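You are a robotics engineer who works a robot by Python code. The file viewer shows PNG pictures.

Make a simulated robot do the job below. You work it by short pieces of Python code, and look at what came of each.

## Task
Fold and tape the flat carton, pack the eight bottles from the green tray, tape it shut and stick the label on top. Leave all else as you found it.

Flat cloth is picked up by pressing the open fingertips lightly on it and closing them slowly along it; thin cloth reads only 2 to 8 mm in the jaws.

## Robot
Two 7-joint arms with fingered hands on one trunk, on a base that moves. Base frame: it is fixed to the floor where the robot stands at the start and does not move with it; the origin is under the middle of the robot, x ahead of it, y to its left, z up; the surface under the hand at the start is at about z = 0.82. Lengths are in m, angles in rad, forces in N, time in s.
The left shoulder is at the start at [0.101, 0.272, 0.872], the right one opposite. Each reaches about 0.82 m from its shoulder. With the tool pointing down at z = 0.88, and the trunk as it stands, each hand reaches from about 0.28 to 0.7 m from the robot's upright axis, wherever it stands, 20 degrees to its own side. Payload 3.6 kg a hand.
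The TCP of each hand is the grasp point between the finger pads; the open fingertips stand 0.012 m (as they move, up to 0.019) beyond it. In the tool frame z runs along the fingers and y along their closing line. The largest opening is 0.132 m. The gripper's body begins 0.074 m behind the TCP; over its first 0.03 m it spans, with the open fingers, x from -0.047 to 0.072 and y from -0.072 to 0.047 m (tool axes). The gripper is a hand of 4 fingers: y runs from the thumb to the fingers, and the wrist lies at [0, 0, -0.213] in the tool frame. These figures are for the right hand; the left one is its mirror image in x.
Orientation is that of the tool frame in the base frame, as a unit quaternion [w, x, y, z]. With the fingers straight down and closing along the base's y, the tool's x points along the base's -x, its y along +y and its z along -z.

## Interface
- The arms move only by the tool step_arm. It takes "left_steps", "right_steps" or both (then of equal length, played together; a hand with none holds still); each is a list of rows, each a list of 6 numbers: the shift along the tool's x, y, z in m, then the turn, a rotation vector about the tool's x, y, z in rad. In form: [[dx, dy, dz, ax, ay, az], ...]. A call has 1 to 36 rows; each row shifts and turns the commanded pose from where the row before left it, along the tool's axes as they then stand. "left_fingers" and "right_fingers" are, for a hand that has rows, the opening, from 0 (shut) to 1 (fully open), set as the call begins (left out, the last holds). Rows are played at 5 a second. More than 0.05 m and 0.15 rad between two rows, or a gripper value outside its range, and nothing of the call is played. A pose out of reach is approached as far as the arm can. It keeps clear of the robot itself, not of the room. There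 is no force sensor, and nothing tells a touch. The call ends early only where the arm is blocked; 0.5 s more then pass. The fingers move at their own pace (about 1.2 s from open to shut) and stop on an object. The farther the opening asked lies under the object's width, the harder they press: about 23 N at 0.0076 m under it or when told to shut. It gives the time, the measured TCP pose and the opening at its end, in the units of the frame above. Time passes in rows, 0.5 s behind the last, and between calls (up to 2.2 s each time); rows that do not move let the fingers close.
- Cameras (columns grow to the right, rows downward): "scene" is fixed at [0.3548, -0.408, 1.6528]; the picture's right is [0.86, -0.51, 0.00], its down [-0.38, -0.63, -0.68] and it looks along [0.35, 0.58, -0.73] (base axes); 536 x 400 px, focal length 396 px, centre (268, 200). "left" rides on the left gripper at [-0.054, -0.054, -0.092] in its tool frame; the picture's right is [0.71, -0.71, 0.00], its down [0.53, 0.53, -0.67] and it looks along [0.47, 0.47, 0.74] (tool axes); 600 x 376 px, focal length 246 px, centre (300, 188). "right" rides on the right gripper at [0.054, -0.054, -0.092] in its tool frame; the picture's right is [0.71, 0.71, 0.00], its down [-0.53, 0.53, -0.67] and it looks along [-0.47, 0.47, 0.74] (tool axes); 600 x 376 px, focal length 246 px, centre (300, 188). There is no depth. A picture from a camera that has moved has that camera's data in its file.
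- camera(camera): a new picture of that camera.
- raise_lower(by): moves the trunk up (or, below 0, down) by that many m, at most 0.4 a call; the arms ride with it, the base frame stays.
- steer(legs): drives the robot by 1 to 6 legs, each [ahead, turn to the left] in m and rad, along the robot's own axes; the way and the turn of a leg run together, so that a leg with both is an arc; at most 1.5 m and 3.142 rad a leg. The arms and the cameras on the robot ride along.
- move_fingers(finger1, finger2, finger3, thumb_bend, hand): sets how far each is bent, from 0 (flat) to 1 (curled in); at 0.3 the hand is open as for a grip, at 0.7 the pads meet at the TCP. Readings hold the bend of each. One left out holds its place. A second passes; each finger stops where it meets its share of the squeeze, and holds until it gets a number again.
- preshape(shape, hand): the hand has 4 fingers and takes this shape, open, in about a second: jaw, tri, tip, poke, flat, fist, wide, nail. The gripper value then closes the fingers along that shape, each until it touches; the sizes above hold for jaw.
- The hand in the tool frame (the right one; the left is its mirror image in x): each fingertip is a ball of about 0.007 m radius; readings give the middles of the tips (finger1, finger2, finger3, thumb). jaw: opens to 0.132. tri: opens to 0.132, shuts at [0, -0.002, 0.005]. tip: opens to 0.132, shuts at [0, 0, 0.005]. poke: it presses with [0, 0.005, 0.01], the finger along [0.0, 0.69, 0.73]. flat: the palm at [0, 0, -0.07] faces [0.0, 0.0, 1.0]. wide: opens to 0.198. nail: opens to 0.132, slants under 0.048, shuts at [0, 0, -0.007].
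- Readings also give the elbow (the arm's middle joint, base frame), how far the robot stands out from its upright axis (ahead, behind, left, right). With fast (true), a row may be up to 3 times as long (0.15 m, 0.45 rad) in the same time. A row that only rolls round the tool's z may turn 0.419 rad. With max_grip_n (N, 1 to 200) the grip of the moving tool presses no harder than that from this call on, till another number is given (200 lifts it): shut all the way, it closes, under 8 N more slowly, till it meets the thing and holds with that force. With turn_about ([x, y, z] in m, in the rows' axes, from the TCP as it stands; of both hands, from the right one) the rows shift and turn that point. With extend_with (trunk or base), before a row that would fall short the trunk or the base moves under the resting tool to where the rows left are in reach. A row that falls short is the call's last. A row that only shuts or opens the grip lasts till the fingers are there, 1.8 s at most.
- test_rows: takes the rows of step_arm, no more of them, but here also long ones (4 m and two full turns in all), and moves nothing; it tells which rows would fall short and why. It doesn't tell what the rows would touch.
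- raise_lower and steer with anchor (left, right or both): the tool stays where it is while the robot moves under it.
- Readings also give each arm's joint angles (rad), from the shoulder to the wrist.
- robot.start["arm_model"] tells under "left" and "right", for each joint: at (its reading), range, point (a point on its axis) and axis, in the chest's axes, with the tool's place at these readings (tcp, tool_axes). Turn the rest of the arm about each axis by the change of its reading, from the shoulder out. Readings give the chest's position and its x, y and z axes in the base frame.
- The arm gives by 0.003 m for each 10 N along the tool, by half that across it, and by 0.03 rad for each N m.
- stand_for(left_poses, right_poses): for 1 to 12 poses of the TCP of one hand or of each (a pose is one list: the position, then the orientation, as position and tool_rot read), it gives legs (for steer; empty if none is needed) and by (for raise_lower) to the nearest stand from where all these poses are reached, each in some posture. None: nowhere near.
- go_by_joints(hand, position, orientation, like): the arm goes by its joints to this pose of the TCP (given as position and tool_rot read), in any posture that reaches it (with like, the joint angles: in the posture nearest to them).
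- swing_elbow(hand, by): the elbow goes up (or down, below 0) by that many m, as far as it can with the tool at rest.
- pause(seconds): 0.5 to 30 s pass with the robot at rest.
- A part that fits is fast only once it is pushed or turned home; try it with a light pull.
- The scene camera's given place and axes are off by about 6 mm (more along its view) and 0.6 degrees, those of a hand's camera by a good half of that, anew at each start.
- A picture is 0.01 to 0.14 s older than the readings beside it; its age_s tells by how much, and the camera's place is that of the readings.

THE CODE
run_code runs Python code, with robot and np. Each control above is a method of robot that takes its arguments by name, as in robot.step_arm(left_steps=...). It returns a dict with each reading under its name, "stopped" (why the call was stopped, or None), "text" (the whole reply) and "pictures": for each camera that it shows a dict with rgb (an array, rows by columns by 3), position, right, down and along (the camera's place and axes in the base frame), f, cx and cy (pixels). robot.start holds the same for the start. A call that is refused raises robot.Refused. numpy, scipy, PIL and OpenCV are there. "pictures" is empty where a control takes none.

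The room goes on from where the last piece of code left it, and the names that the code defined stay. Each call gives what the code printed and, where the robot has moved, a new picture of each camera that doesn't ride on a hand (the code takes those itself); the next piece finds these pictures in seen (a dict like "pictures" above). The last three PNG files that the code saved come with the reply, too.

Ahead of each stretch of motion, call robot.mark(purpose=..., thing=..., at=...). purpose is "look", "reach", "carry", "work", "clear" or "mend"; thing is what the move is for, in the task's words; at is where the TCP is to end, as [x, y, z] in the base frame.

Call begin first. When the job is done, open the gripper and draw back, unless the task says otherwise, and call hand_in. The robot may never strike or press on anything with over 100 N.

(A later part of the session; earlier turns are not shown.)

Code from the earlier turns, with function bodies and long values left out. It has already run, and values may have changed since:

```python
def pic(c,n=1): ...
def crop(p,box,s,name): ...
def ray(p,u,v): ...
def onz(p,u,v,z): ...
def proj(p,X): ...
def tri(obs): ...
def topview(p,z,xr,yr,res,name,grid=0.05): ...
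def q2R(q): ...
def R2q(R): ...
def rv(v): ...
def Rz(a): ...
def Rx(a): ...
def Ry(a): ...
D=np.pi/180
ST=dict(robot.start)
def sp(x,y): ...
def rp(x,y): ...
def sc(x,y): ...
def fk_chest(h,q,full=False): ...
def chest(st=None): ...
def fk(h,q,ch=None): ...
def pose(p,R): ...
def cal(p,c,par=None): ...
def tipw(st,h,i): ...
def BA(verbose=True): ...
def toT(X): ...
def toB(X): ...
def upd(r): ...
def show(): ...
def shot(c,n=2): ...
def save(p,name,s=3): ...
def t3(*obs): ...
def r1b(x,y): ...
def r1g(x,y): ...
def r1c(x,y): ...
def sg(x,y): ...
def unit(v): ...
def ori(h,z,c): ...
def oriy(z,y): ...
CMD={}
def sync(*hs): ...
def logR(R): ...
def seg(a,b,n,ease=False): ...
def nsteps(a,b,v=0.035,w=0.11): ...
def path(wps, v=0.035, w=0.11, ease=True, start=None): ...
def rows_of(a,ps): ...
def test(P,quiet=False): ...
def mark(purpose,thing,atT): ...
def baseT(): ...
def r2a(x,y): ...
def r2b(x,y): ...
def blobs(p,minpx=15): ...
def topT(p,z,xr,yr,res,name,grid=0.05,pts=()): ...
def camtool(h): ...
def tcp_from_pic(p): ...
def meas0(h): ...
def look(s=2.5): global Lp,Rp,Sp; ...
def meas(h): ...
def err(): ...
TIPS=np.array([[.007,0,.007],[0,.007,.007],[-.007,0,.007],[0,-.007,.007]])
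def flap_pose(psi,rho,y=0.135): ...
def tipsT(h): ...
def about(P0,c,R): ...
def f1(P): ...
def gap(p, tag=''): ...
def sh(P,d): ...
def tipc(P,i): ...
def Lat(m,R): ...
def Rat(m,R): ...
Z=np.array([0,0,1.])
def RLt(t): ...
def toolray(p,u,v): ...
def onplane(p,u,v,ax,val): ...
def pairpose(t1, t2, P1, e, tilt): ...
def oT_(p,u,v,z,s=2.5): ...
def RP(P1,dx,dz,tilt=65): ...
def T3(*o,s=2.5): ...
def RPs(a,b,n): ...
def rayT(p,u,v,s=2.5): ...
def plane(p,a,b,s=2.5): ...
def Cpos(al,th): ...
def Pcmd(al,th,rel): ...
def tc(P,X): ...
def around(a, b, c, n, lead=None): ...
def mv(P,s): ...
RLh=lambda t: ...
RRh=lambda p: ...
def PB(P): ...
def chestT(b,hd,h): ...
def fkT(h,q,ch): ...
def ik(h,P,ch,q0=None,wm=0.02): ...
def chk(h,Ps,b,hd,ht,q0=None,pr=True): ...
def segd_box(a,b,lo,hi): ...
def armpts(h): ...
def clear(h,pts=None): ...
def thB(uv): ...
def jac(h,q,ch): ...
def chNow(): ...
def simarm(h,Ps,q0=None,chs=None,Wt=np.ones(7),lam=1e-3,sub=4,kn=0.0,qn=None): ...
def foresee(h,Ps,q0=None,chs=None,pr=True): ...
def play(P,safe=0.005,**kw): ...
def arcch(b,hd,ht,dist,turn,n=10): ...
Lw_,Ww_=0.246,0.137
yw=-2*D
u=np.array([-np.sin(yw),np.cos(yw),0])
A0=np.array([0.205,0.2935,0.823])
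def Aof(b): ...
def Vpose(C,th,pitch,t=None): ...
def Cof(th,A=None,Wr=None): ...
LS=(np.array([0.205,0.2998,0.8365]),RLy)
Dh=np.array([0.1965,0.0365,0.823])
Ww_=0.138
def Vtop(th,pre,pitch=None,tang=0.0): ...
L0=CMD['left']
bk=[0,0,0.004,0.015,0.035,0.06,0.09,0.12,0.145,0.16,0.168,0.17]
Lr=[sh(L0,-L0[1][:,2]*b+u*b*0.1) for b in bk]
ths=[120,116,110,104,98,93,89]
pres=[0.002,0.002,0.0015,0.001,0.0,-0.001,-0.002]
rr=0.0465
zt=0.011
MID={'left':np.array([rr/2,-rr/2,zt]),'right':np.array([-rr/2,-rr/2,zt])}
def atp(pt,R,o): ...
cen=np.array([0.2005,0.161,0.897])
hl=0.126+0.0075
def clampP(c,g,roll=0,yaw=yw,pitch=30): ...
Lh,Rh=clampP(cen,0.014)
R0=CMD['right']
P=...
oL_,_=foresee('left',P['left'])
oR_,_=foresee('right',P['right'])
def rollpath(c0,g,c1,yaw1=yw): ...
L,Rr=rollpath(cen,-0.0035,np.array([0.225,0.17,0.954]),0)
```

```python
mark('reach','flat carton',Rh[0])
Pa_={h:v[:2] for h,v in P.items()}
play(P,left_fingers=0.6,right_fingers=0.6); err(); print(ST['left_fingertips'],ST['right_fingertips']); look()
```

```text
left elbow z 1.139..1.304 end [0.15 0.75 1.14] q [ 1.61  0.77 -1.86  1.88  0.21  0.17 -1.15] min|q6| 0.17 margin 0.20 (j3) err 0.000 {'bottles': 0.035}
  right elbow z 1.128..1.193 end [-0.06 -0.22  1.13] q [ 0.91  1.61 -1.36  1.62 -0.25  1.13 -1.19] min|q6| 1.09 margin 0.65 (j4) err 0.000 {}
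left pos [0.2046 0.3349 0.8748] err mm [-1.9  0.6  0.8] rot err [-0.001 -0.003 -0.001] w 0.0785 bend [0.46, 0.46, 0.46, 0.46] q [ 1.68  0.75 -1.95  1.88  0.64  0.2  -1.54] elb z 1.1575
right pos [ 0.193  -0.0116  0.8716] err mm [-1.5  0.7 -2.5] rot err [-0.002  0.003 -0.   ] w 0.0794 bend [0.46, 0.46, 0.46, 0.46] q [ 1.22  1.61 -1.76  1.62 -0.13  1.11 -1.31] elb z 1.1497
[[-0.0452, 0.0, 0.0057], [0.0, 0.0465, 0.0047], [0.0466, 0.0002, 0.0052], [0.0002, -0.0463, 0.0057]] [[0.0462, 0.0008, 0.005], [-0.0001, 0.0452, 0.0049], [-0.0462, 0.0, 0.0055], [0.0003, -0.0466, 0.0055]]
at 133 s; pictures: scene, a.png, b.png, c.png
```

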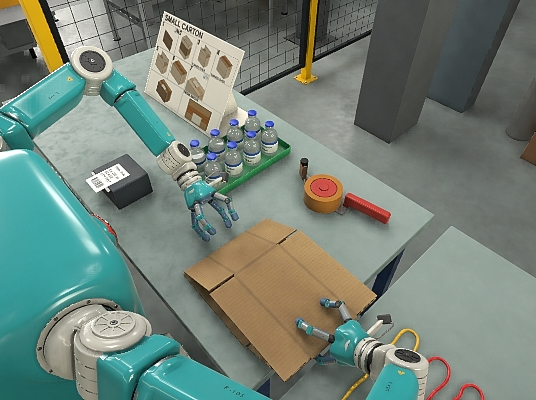

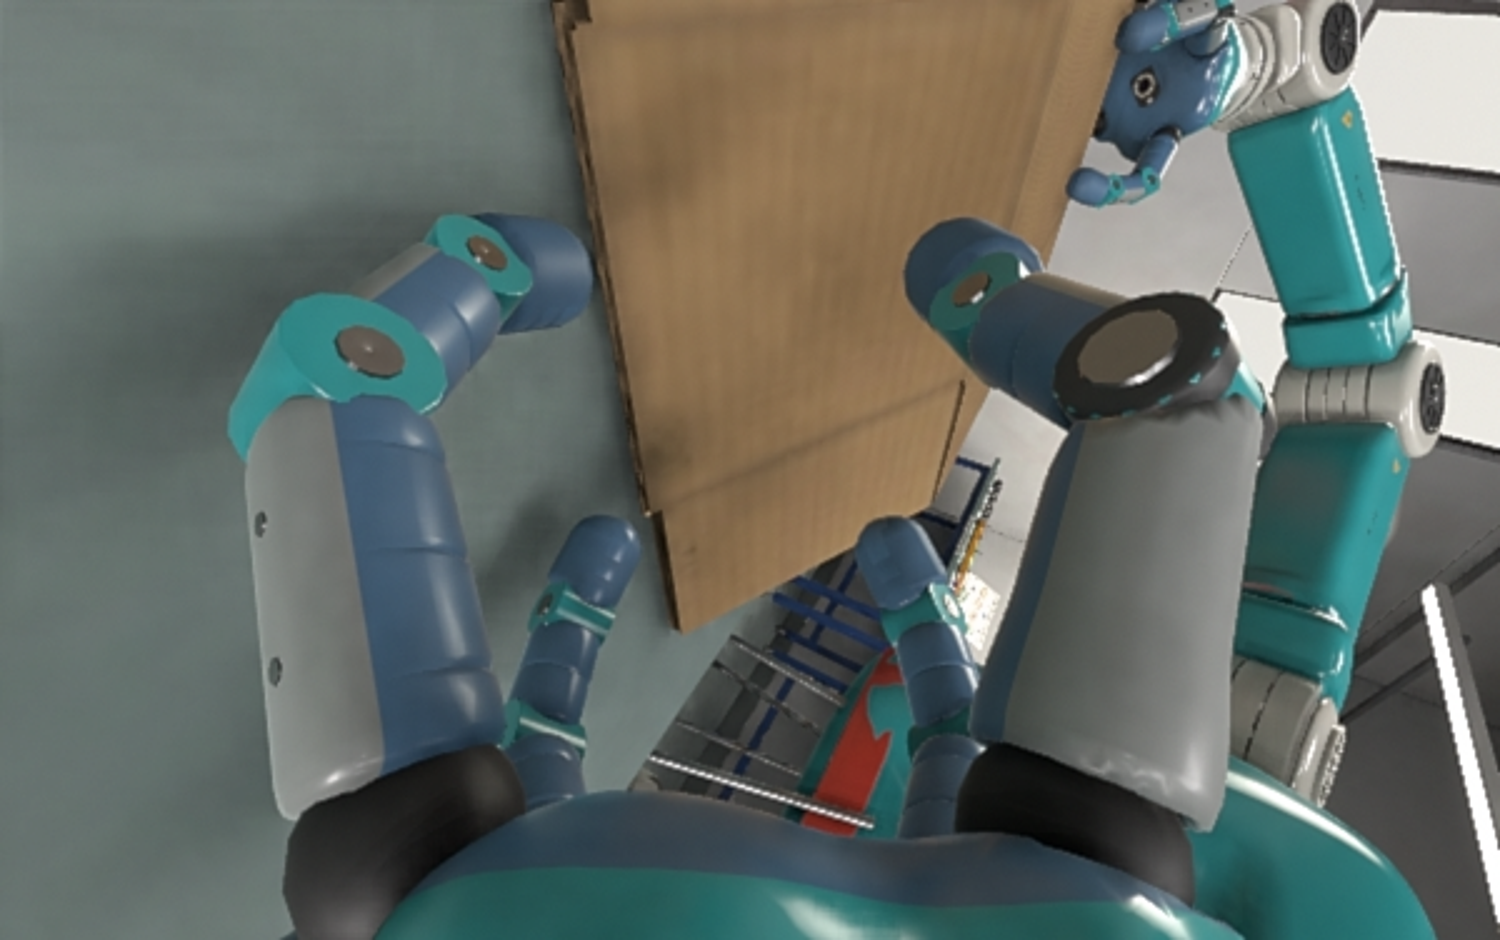

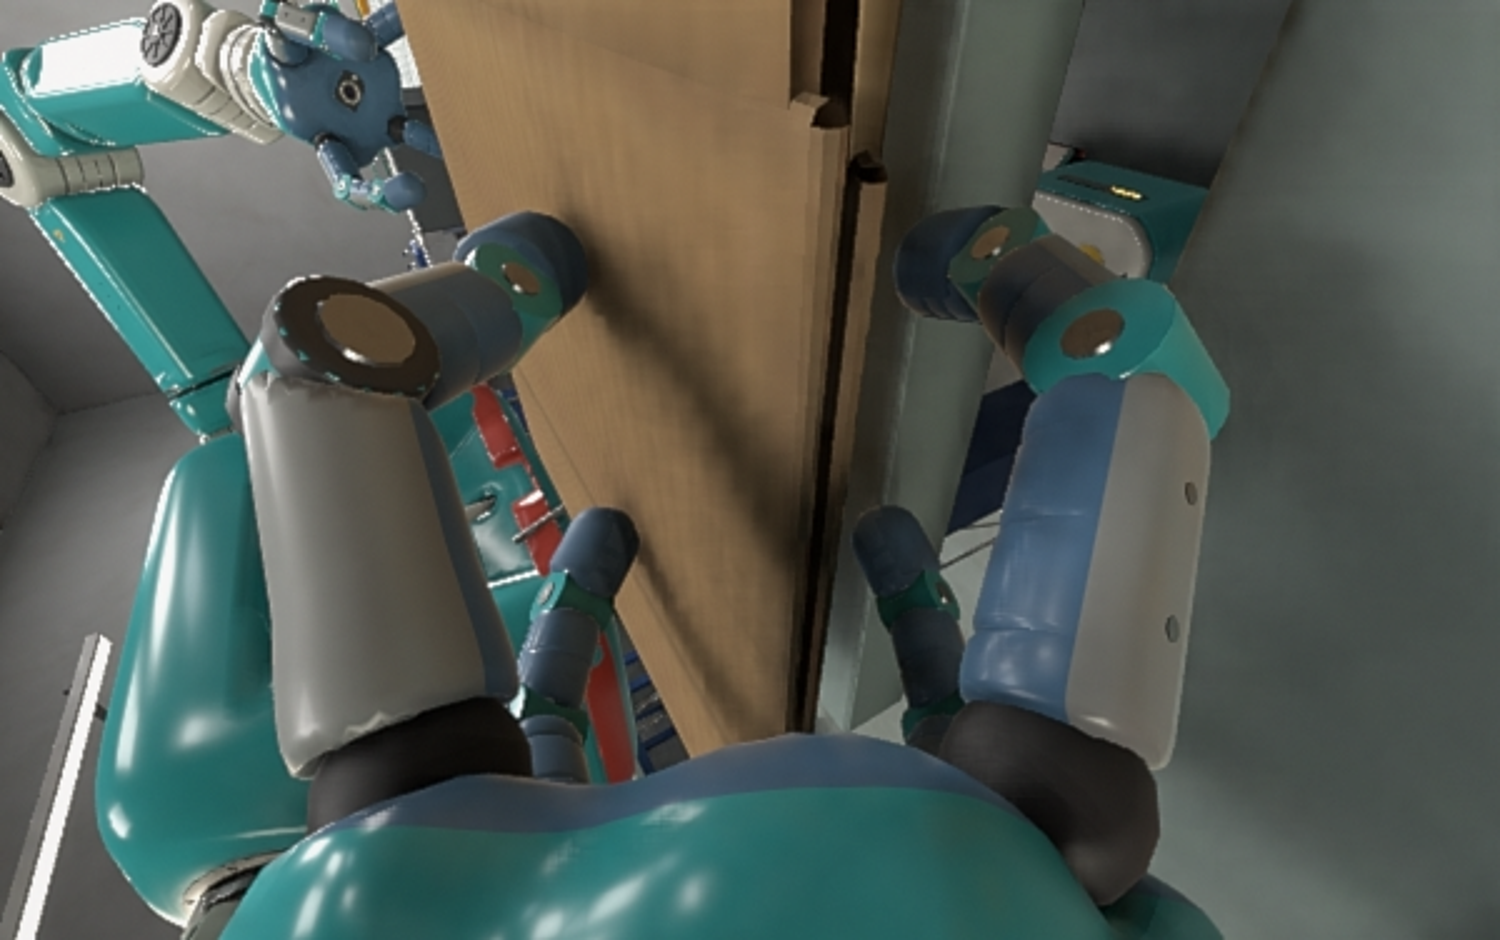

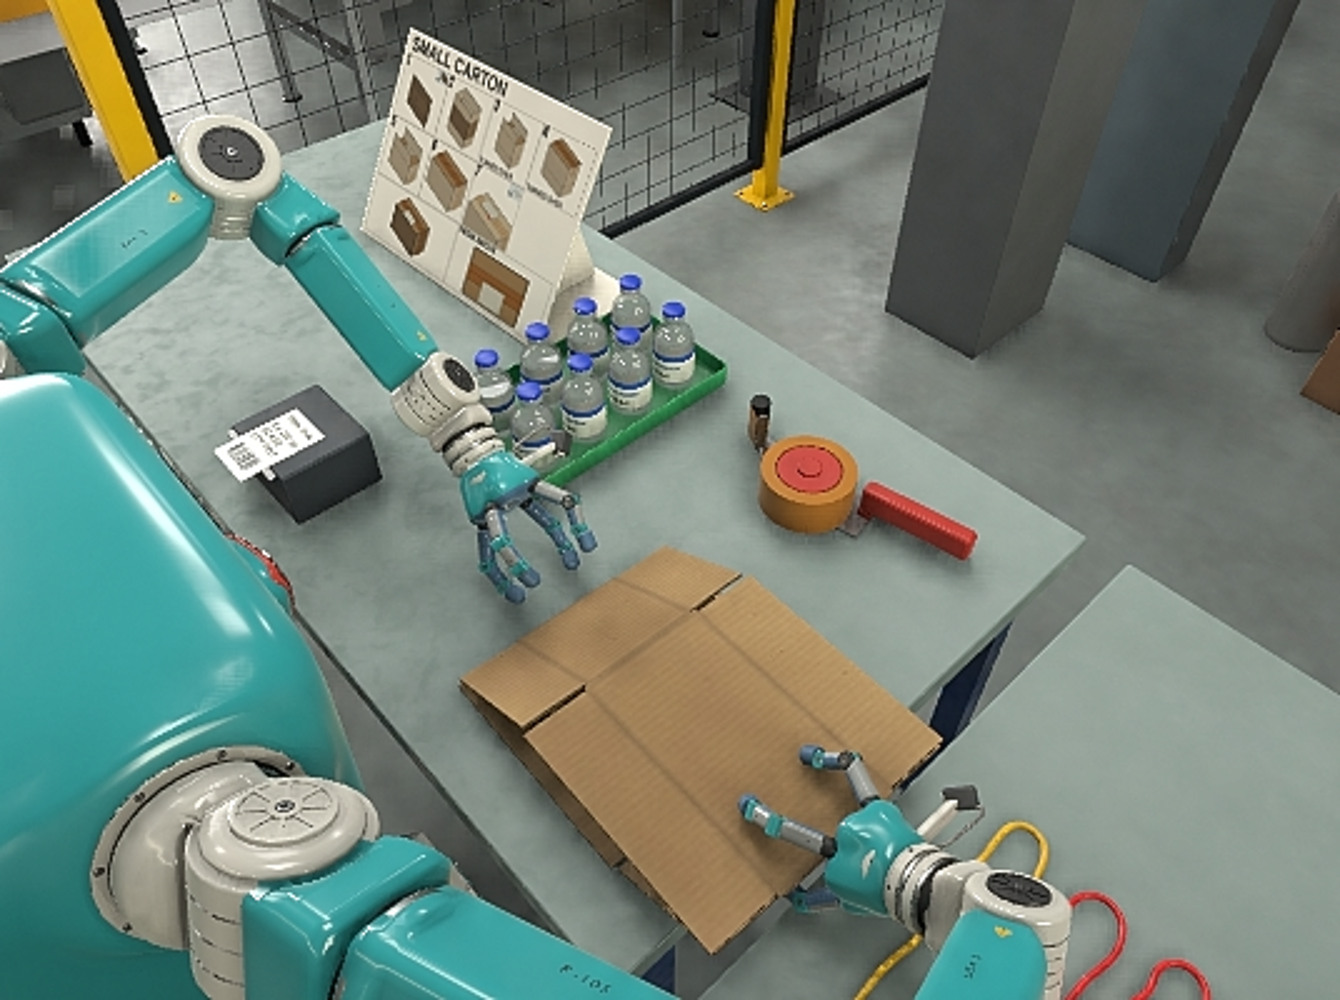

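```python
look(); show(); print(tipsT('left')); print(tipsT('right'))
import inspect
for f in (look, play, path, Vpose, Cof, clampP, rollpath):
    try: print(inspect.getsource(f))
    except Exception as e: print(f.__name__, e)
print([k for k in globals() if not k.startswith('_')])
```

```text
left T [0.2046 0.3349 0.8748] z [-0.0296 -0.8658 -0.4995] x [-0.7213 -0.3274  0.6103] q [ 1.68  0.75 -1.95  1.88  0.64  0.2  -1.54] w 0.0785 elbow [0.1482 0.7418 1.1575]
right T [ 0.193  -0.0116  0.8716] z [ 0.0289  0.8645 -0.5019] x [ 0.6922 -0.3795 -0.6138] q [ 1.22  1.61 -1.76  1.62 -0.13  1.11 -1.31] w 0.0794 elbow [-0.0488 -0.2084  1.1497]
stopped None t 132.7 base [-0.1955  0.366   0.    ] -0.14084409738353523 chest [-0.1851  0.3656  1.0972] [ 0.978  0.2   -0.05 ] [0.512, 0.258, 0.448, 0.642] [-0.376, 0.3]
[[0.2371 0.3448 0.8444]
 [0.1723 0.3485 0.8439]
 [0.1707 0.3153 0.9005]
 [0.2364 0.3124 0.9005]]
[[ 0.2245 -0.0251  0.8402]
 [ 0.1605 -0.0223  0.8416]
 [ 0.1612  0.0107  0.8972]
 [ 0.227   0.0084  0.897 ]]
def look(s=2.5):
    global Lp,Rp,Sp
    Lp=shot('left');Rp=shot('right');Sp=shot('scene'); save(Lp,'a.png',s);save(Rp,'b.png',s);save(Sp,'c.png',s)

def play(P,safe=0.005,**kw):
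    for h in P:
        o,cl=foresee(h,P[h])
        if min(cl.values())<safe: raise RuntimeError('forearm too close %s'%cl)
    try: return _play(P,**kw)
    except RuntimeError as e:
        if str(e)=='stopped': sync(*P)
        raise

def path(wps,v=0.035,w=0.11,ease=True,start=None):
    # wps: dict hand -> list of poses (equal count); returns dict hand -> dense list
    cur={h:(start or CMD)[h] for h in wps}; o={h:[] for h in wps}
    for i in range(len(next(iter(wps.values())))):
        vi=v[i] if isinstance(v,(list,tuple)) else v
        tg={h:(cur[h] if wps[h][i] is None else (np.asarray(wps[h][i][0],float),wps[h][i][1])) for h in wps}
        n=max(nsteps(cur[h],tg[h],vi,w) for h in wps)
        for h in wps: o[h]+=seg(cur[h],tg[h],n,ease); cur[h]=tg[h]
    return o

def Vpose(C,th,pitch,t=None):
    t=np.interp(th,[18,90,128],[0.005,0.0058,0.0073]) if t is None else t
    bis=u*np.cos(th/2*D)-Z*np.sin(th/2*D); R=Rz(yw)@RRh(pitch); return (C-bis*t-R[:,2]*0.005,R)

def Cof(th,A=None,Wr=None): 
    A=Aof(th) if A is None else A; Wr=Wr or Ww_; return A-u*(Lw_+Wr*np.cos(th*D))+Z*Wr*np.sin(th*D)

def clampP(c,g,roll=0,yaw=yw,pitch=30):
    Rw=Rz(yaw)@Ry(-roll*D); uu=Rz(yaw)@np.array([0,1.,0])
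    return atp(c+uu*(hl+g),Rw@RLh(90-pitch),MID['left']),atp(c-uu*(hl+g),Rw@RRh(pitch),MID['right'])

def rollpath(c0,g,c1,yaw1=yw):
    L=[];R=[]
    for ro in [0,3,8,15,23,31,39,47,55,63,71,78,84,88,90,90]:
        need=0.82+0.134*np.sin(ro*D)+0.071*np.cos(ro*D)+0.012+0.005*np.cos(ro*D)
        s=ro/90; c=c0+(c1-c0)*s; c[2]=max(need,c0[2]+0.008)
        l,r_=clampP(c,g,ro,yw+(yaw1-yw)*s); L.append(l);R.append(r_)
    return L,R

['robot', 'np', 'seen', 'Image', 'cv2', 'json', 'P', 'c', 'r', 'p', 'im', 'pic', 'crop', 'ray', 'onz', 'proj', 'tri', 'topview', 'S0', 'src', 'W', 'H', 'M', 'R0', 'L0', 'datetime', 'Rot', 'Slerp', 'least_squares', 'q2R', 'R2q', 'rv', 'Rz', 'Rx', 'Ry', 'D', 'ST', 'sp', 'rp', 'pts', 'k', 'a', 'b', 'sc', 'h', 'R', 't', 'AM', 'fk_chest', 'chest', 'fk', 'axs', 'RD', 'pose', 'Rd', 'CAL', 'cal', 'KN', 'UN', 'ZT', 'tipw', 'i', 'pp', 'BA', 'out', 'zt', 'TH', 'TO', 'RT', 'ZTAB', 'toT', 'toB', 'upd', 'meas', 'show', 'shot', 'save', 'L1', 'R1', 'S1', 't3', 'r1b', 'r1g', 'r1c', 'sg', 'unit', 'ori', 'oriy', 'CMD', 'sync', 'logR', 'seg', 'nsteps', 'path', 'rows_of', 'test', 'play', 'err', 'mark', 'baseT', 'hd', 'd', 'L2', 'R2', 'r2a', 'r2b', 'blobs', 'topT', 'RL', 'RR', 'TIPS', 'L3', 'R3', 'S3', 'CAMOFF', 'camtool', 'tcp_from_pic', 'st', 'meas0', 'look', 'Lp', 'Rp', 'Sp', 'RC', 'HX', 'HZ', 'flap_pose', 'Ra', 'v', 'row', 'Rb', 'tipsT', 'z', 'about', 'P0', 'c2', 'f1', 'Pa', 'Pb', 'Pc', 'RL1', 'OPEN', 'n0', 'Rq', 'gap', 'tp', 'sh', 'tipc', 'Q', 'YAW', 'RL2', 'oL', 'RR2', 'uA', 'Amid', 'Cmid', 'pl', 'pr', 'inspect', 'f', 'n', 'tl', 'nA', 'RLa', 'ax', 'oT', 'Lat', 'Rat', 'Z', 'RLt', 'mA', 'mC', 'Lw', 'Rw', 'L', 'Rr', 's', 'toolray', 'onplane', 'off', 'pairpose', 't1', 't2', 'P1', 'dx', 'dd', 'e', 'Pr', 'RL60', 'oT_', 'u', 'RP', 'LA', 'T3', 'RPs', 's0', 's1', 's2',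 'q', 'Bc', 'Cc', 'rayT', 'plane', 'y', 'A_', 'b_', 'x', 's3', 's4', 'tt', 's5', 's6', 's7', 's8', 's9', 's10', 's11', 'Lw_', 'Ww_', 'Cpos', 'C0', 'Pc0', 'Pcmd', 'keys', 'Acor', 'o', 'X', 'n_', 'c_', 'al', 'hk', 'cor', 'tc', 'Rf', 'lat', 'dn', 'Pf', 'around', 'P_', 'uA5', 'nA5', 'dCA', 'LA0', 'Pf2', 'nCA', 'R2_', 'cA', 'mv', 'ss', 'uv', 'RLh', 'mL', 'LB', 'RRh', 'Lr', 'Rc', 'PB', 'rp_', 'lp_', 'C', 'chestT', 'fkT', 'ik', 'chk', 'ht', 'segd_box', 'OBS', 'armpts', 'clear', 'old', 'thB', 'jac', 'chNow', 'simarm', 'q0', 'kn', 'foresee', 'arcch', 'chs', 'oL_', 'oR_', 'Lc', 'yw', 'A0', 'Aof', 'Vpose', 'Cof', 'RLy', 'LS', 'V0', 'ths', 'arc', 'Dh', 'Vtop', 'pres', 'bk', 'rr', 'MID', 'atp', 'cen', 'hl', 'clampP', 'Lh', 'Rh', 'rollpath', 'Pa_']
at 133 s; pictures: a.png, b.png, c.png
```

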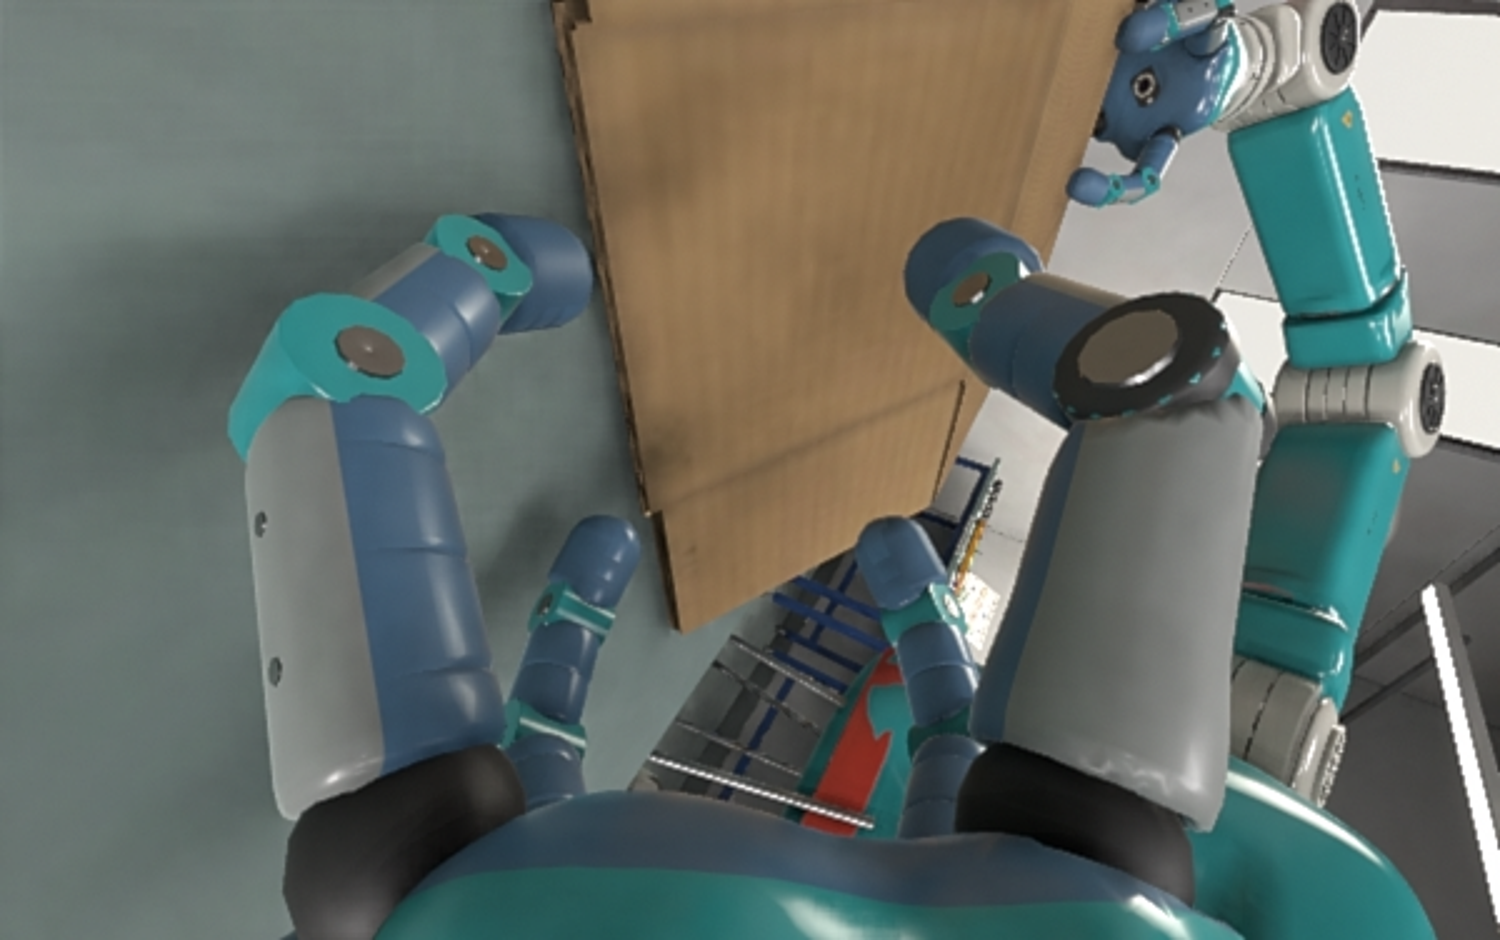

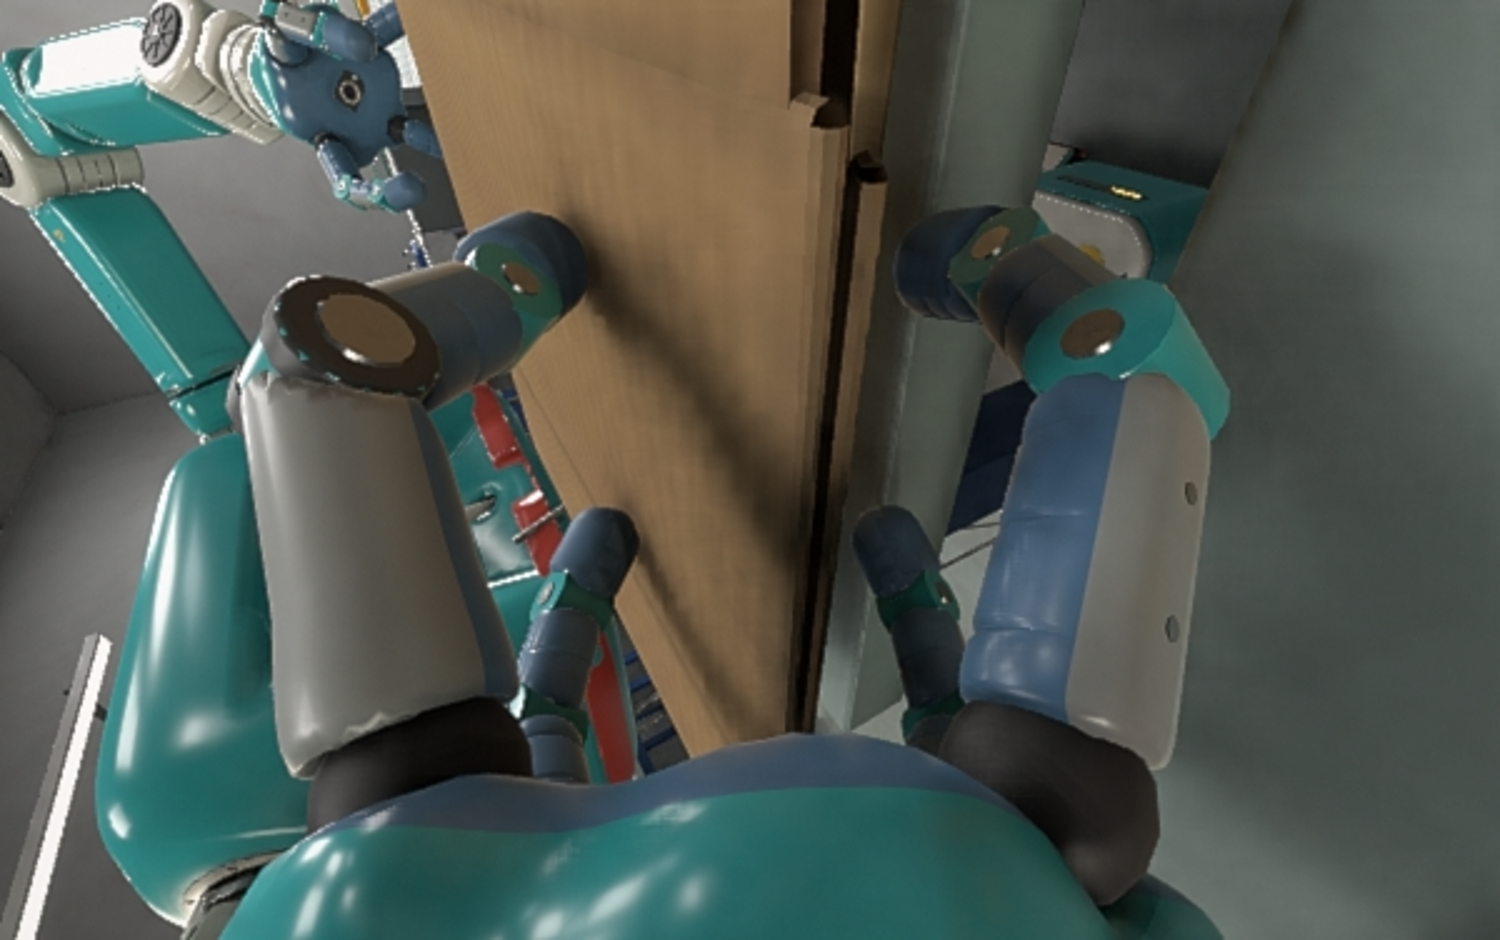

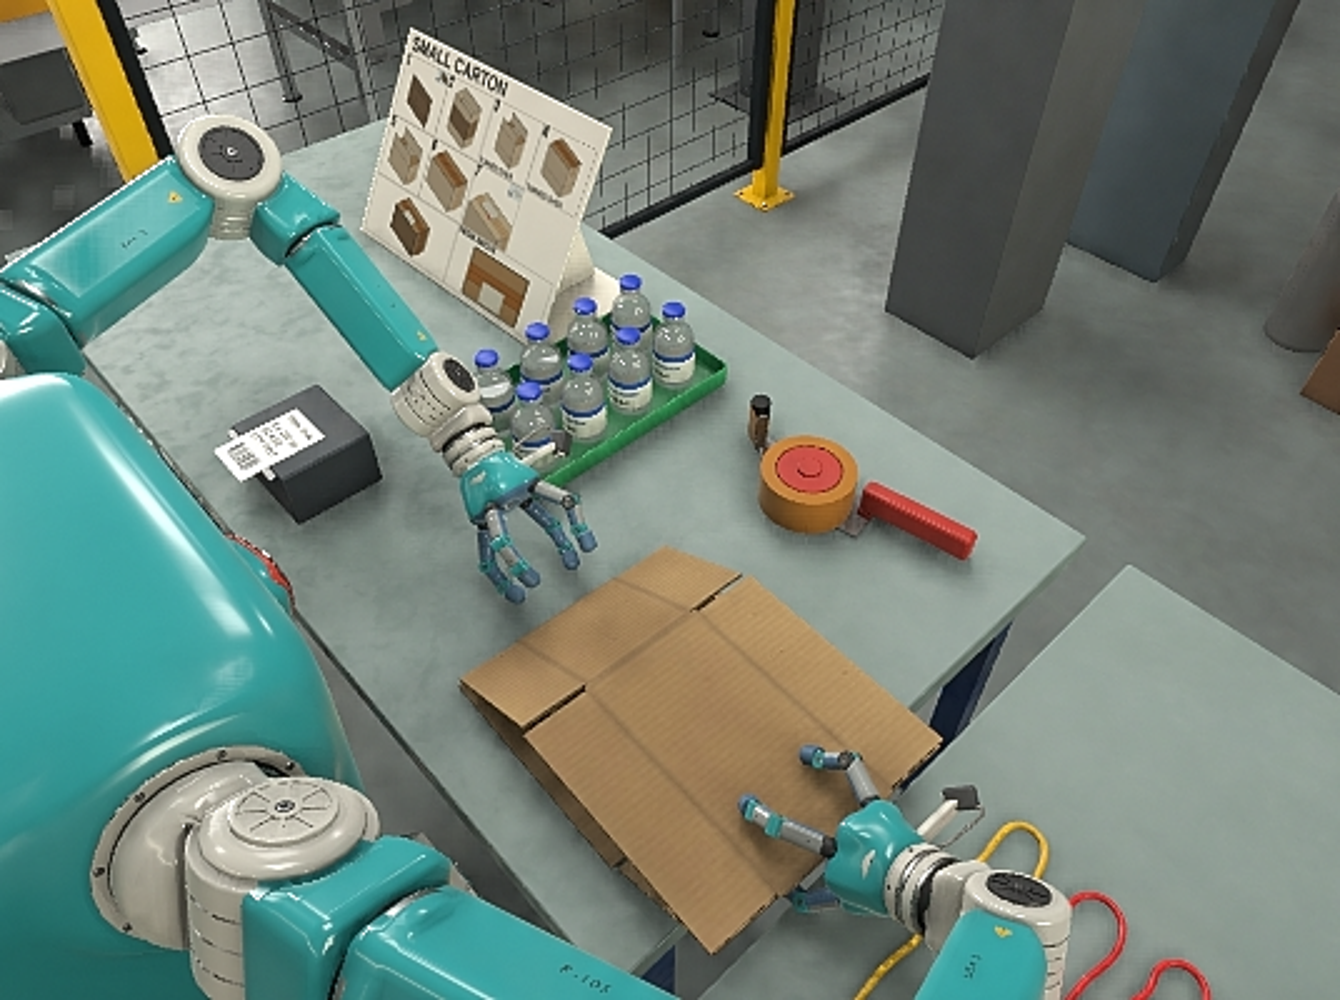

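```python
print('A near',oT_(Lp,648,513,0.8275),'A far',oT_(Lp,575,22,0.8275),'flap tip',oT_(Lp,680,630,0.8255), oT_(Sp,462,683,0.8275),oT_(Sp,667,547,0.8275))
print('B near',T3((Lp,962,382),(Sp,584,688)),'B flap',T3((Lp,935,505),(Sp,523,727)))
print('C far',T3((Rp,812,105),(Lp,1131,10)))
for z in (0.885,0.89): print(z,oT_(Sp,712,953,z),oT_(Sp,943,741,z),oT_(Sp,697,609,z),oT_(Sp,584,688,z),oT_(Rp,812,105,z))
print(LS, A0,u,Lw_,Ww_,MID,hl)
```

```text
A near [0.1475 0.3186 0.8275] A far [0.2671 0.3129 0.8275] flap tip [0.0721 0.3118 0.8255] [0.0735 0.3093 0.8275] [0.3371 0.3023 0.8275]
B near (array([0.1358, 0.1922, 0.8884]), [[-0.3, 0.8], [0.4, -0.0]]) B flap (array([0.0703, 0.1964, 0.8915]), [[0.0, -0.1], [-0.1, -0.0]])
C far (array([ 0.2436, -0.0419,  0.8864]), [[-21.2, 56.7], [-0.4, -11.5]])
0.885 [ 0.0612 -0.0467  0.885 ] [ 0.3308 -0.0563  0.885 ] [0.2722 0.1895 0.885 ] [0.1364 0.1945 0.885 ] [ 0.2565 -0.0481  0.885 ]
0.89 [ 0.0599 -0.0477  0.89  ] [ 0.3278 -0.0573  0.89  ] [0.2695 0.1869 0.89  ] [0.1346 0.1918 0.89  ] [ 0.258  -0.0553  0.89  ]
(array([0.205 , 0.2998, 0.8365]), array([[-0.725 , -0.6883, -0.0234],
       [-0.5005,  0.5498, -0.6687],
       [ 0.4731, -0.4731, -0.7431]])) [0.205  0.2935 0.823 ] [0.0349 0.9994 0.    ] 0.246 0.138 {'left': array([ 0.0232, -0.0232,  0.011 ]), 'right': array([-0.0232, -0.0232,  0.011 ])} 0.1335
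at 133 s; pictures: none, as the robot has not moved
```

```python
A0=np.array([0.2055,0.3125,0.823])
LS=(np.array([0.2057,0.3200,0.8365]),LS[1])
Pr=CMD['right']; Rb_=(Pr[0]-Pr[1][:,2]*0.075,Pr[1])
P={'left':seg(CMD['left'],sh(LS,[0,0.004,0.012]),5,True)+seg(sh(LS,[0,0.004,0.012]),LS,2,True),'right':seg(Pr,Rb_,7,True)}
mark('mend','flat carton',Rb_[0])
play(P,left_fingers=0.06); show(); err(); look()
```

```text
left elbow z 1.165..1.222 end [0.15 0.65 1.21] q [ 1.93  0.5  -2.16  1.8   0.4   0.12 -1.05] min|q6| 0.12 margin 0.39 (j3) err 0.000 {'bottles': 0.036}
  right elbow z 1.146..1.149 end [-0.07 -0.21  1.15] q [ 0.99  1.67 -1.44  1.44 -0.21  1.36 -1.23] min|q6| 1.14 margin 0.64 (j6) err 0.000 {}
left T [0.2055 0.3181 0.836 ] z [-0.0209 -0.6723 -0.74  ] x [-0.7255 -0.4991  0.474 ] q [ 1.96  0.48 -2.19  1.81  0.7   0.13 -1.32] w 0.0081 elbow [0.153  0.6428 1.2143]
right T [ 0.1916 -0.077   0.9105] z [ 0.0304  0.8649 -0.5009] x [ 0.6947 -0.3786 -0.6116] q [ 1.22  1.68 -1.73  1.45 -0.14  1.34 -1.3 ] w 0.0794 elbow [-0.0616 -0.2111  1.1587]
stopped None t 134.6 base [-0.1955  0.366   0.    ] -0.14084409738353523 chest [-0.185   0.3655  1.0972] [ 0.978  0.2   -0.05 ] [0.511, 0.257, 0.349, 0.682] [-0.376, 0.3]
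left pos [0.2055 0.3181 0.836 ] err mm [-0.2 -1.9 -0.5] rot err [-0.005 -0.002  0.001] w 0.0081 bend [0.69, 0.7, 0.7, 0.68] q [ 1.96  0.48 -2.19  1.81  0.7   0.13 -1.32] elb z 1.2143
right pos [ 0.1916 -0.077   0.9104] err mm [-0.6  0.3 -1.1] rot err [-0.001 -0.001  0.   ] w 0.0794 bend [0.46, 0.46, 0.46, 0.46] q [ 1.22  1.68 -1.73  1.45 -0.14  1.34 -1.3 ] elb z 1.1587
at 135 s; pictures: scene, a.png, b.png, c.png
```

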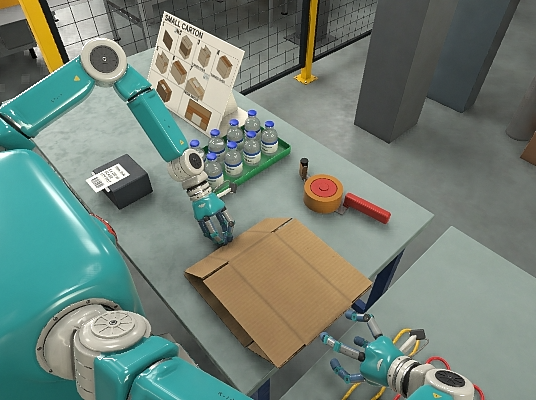

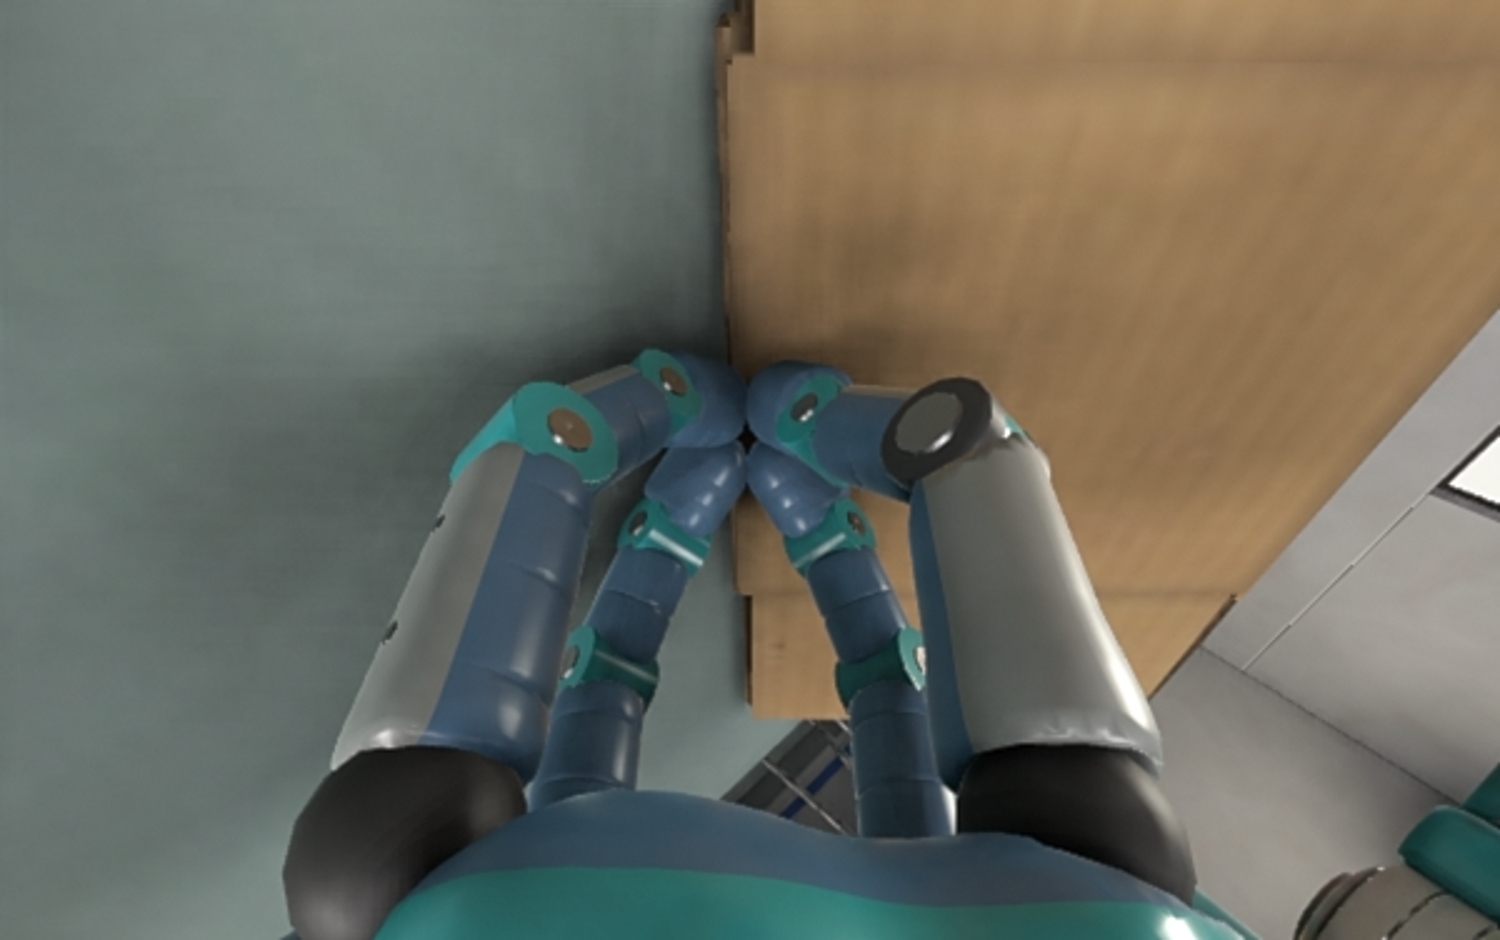

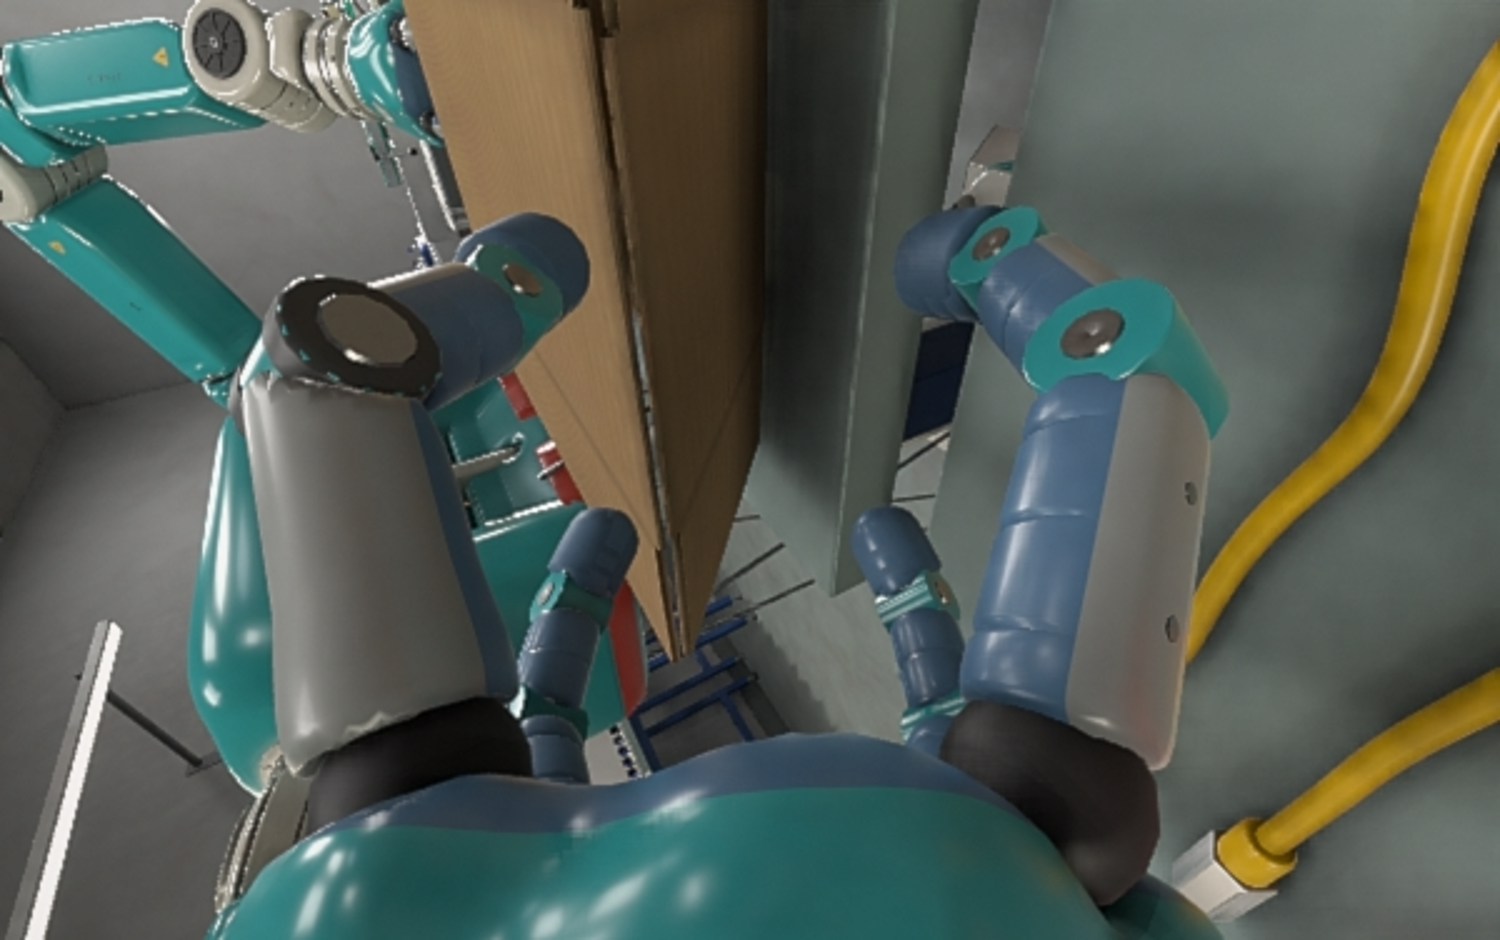

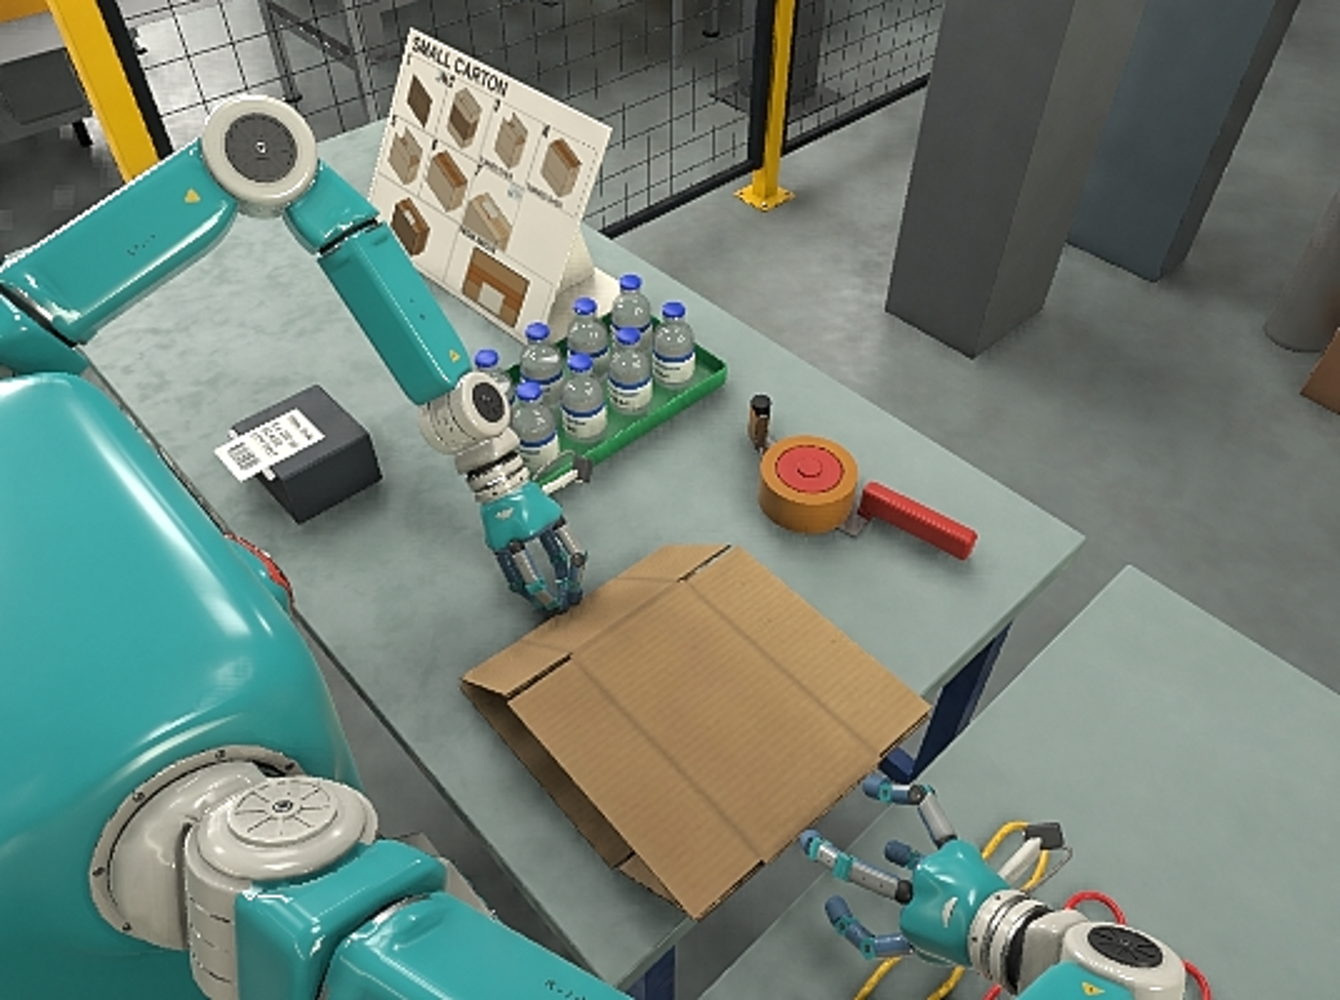

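```python
print('B near',T3((Lp,1236,598),(Sp,570,657)))
print('C near',T3((Rp,660,548),(Sp,763,862)),'C far',T3((Rp,580,5),(Sp,880,756)),'C flap',T3((Rp,675,660),(Sp,695,917)))
for z in (0.915,0.92): print(z,oT_(Sp,695,917,z),oT_(Sp,931,707,z),oT_(Sp,681,580,z),oT_(Sp,570,657,z))
print('A',oT_(Lp,738,594,0.828),oT_(Lp,727,62,0.828),oT_(Sp,462,683,0.8275),oT_(Sp,665,546,0.8275))
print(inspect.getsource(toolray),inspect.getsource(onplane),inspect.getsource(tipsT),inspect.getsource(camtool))
print(TIPS)
print({k:(v if k!='pictures' and k!='text' else None) for k,v in ST.items()})
```

```text
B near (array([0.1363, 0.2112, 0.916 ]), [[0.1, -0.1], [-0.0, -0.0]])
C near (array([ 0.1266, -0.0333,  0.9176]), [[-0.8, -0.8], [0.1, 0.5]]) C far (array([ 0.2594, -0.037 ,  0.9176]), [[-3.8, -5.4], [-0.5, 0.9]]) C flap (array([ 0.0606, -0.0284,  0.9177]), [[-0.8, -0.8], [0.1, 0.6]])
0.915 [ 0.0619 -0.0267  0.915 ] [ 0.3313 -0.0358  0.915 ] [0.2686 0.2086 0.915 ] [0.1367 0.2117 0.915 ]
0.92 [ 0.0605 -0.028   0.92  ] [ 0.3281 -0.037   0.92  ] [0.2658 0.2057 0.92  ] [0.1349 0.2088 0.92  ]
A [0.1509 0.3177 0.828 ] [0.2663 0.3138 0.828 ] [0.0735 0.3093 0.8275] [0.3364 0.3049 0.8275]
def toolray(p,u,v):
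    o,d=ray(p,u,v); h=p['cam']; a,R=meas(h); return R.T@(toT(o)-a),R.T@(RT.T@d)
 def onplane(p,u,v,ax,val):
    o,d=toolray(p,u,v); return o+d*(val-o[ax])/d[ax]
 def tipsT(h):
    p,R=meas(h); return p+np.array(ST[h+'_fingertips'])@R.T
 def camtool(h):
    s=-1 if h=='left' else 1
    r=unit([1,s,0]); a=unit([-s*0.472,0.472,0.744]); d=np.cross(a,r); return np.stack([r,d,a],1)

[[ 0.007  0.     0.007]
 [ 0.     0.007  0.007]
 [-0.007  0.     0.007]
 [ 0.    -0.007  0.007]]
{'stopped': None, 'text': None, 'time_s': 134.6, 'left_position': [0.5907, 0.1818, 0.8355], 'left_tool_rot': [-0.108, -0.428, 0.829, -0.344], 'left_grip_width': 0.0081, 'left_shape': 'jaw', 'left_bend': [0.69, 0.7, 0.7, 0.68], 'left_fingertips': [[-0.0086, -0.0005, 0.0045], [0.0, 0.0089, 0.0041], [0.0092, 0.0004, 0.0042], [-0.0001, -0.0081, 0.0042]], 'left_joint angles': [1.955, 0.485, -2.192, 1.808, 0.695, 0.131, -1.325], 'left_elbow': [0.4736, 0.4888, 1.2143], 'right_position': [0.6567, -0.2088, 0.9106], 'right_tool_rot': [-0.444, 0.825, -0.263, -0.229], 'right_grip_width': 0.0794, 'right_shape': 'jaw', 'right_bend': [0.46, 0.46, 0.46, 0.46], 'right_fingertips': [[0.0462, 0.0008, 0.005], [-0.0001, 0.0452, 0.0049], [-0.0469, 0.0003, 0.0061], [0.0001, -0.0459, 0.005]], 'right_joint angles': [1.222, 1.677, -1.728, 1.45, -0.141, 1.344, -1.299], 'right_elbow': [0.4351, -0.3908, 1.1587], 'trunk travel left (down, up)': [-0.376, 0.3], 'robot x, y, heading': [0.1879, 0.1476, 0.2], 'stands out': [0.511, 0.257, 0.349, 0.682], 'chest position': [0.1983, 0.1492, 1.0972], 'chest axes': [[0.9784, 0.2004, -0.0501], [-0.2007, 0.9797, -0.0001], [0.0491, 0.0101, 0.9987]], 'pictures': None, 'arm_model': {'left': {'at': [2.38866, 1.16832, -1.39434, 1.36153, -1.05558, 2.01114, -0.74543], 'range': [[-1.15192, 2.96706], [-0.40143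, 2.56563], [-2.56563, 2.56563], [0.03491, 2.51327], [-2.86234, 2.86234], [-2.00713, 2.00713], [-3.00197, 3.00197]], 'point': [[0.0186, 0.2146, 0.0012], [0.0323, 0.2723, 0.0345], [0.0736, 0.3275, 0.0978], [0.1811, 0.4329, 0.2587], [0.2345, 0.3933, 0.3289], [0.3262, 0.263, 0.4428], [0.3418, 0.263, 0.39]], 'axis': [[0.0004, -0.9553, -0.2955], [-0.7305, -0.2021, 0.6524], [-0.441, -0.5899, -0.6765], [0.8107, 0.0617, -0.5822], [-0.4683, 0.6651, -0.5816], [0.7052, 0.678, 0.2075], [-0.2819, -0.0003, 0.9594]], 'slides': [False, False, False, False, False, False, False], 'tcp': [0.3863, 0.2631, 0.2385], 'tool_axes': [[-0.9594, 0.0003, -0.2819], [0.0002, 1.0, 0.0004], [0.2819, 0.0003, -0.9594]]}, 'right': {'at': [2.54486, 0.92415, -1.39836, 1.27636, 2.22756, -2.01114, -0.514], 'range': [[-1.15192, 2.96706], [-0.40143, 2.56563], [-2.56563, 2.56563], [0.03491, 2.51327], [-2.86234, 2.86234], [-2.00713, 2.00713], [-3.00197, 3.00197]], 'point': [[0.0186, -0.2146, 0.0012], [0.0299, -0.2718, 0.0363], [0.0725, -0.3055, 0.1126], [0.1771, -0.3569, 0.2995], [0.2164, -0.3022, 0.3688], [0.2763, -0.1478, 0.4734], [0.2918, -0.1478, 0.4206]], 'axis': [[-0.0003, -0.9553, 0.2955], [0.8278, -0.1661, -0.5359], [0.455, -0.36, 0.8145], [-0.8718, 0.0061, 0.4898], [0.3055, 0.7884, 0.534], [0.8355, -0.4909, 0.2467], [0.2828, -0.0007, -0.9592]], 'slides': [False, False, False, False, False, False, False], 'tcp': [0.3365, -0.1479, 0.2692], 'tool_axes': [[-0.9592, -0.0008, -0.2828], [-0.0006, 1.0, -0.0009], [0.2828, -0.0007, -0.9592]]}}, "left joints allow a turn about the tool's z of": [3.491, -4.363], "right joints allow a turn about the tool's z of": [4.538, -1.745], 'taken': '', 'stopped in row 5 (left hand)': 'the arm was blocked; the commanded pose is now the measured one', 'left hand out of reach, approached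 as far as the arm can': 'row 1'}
at 135 s; pictures: none, as the robot has not moved
```

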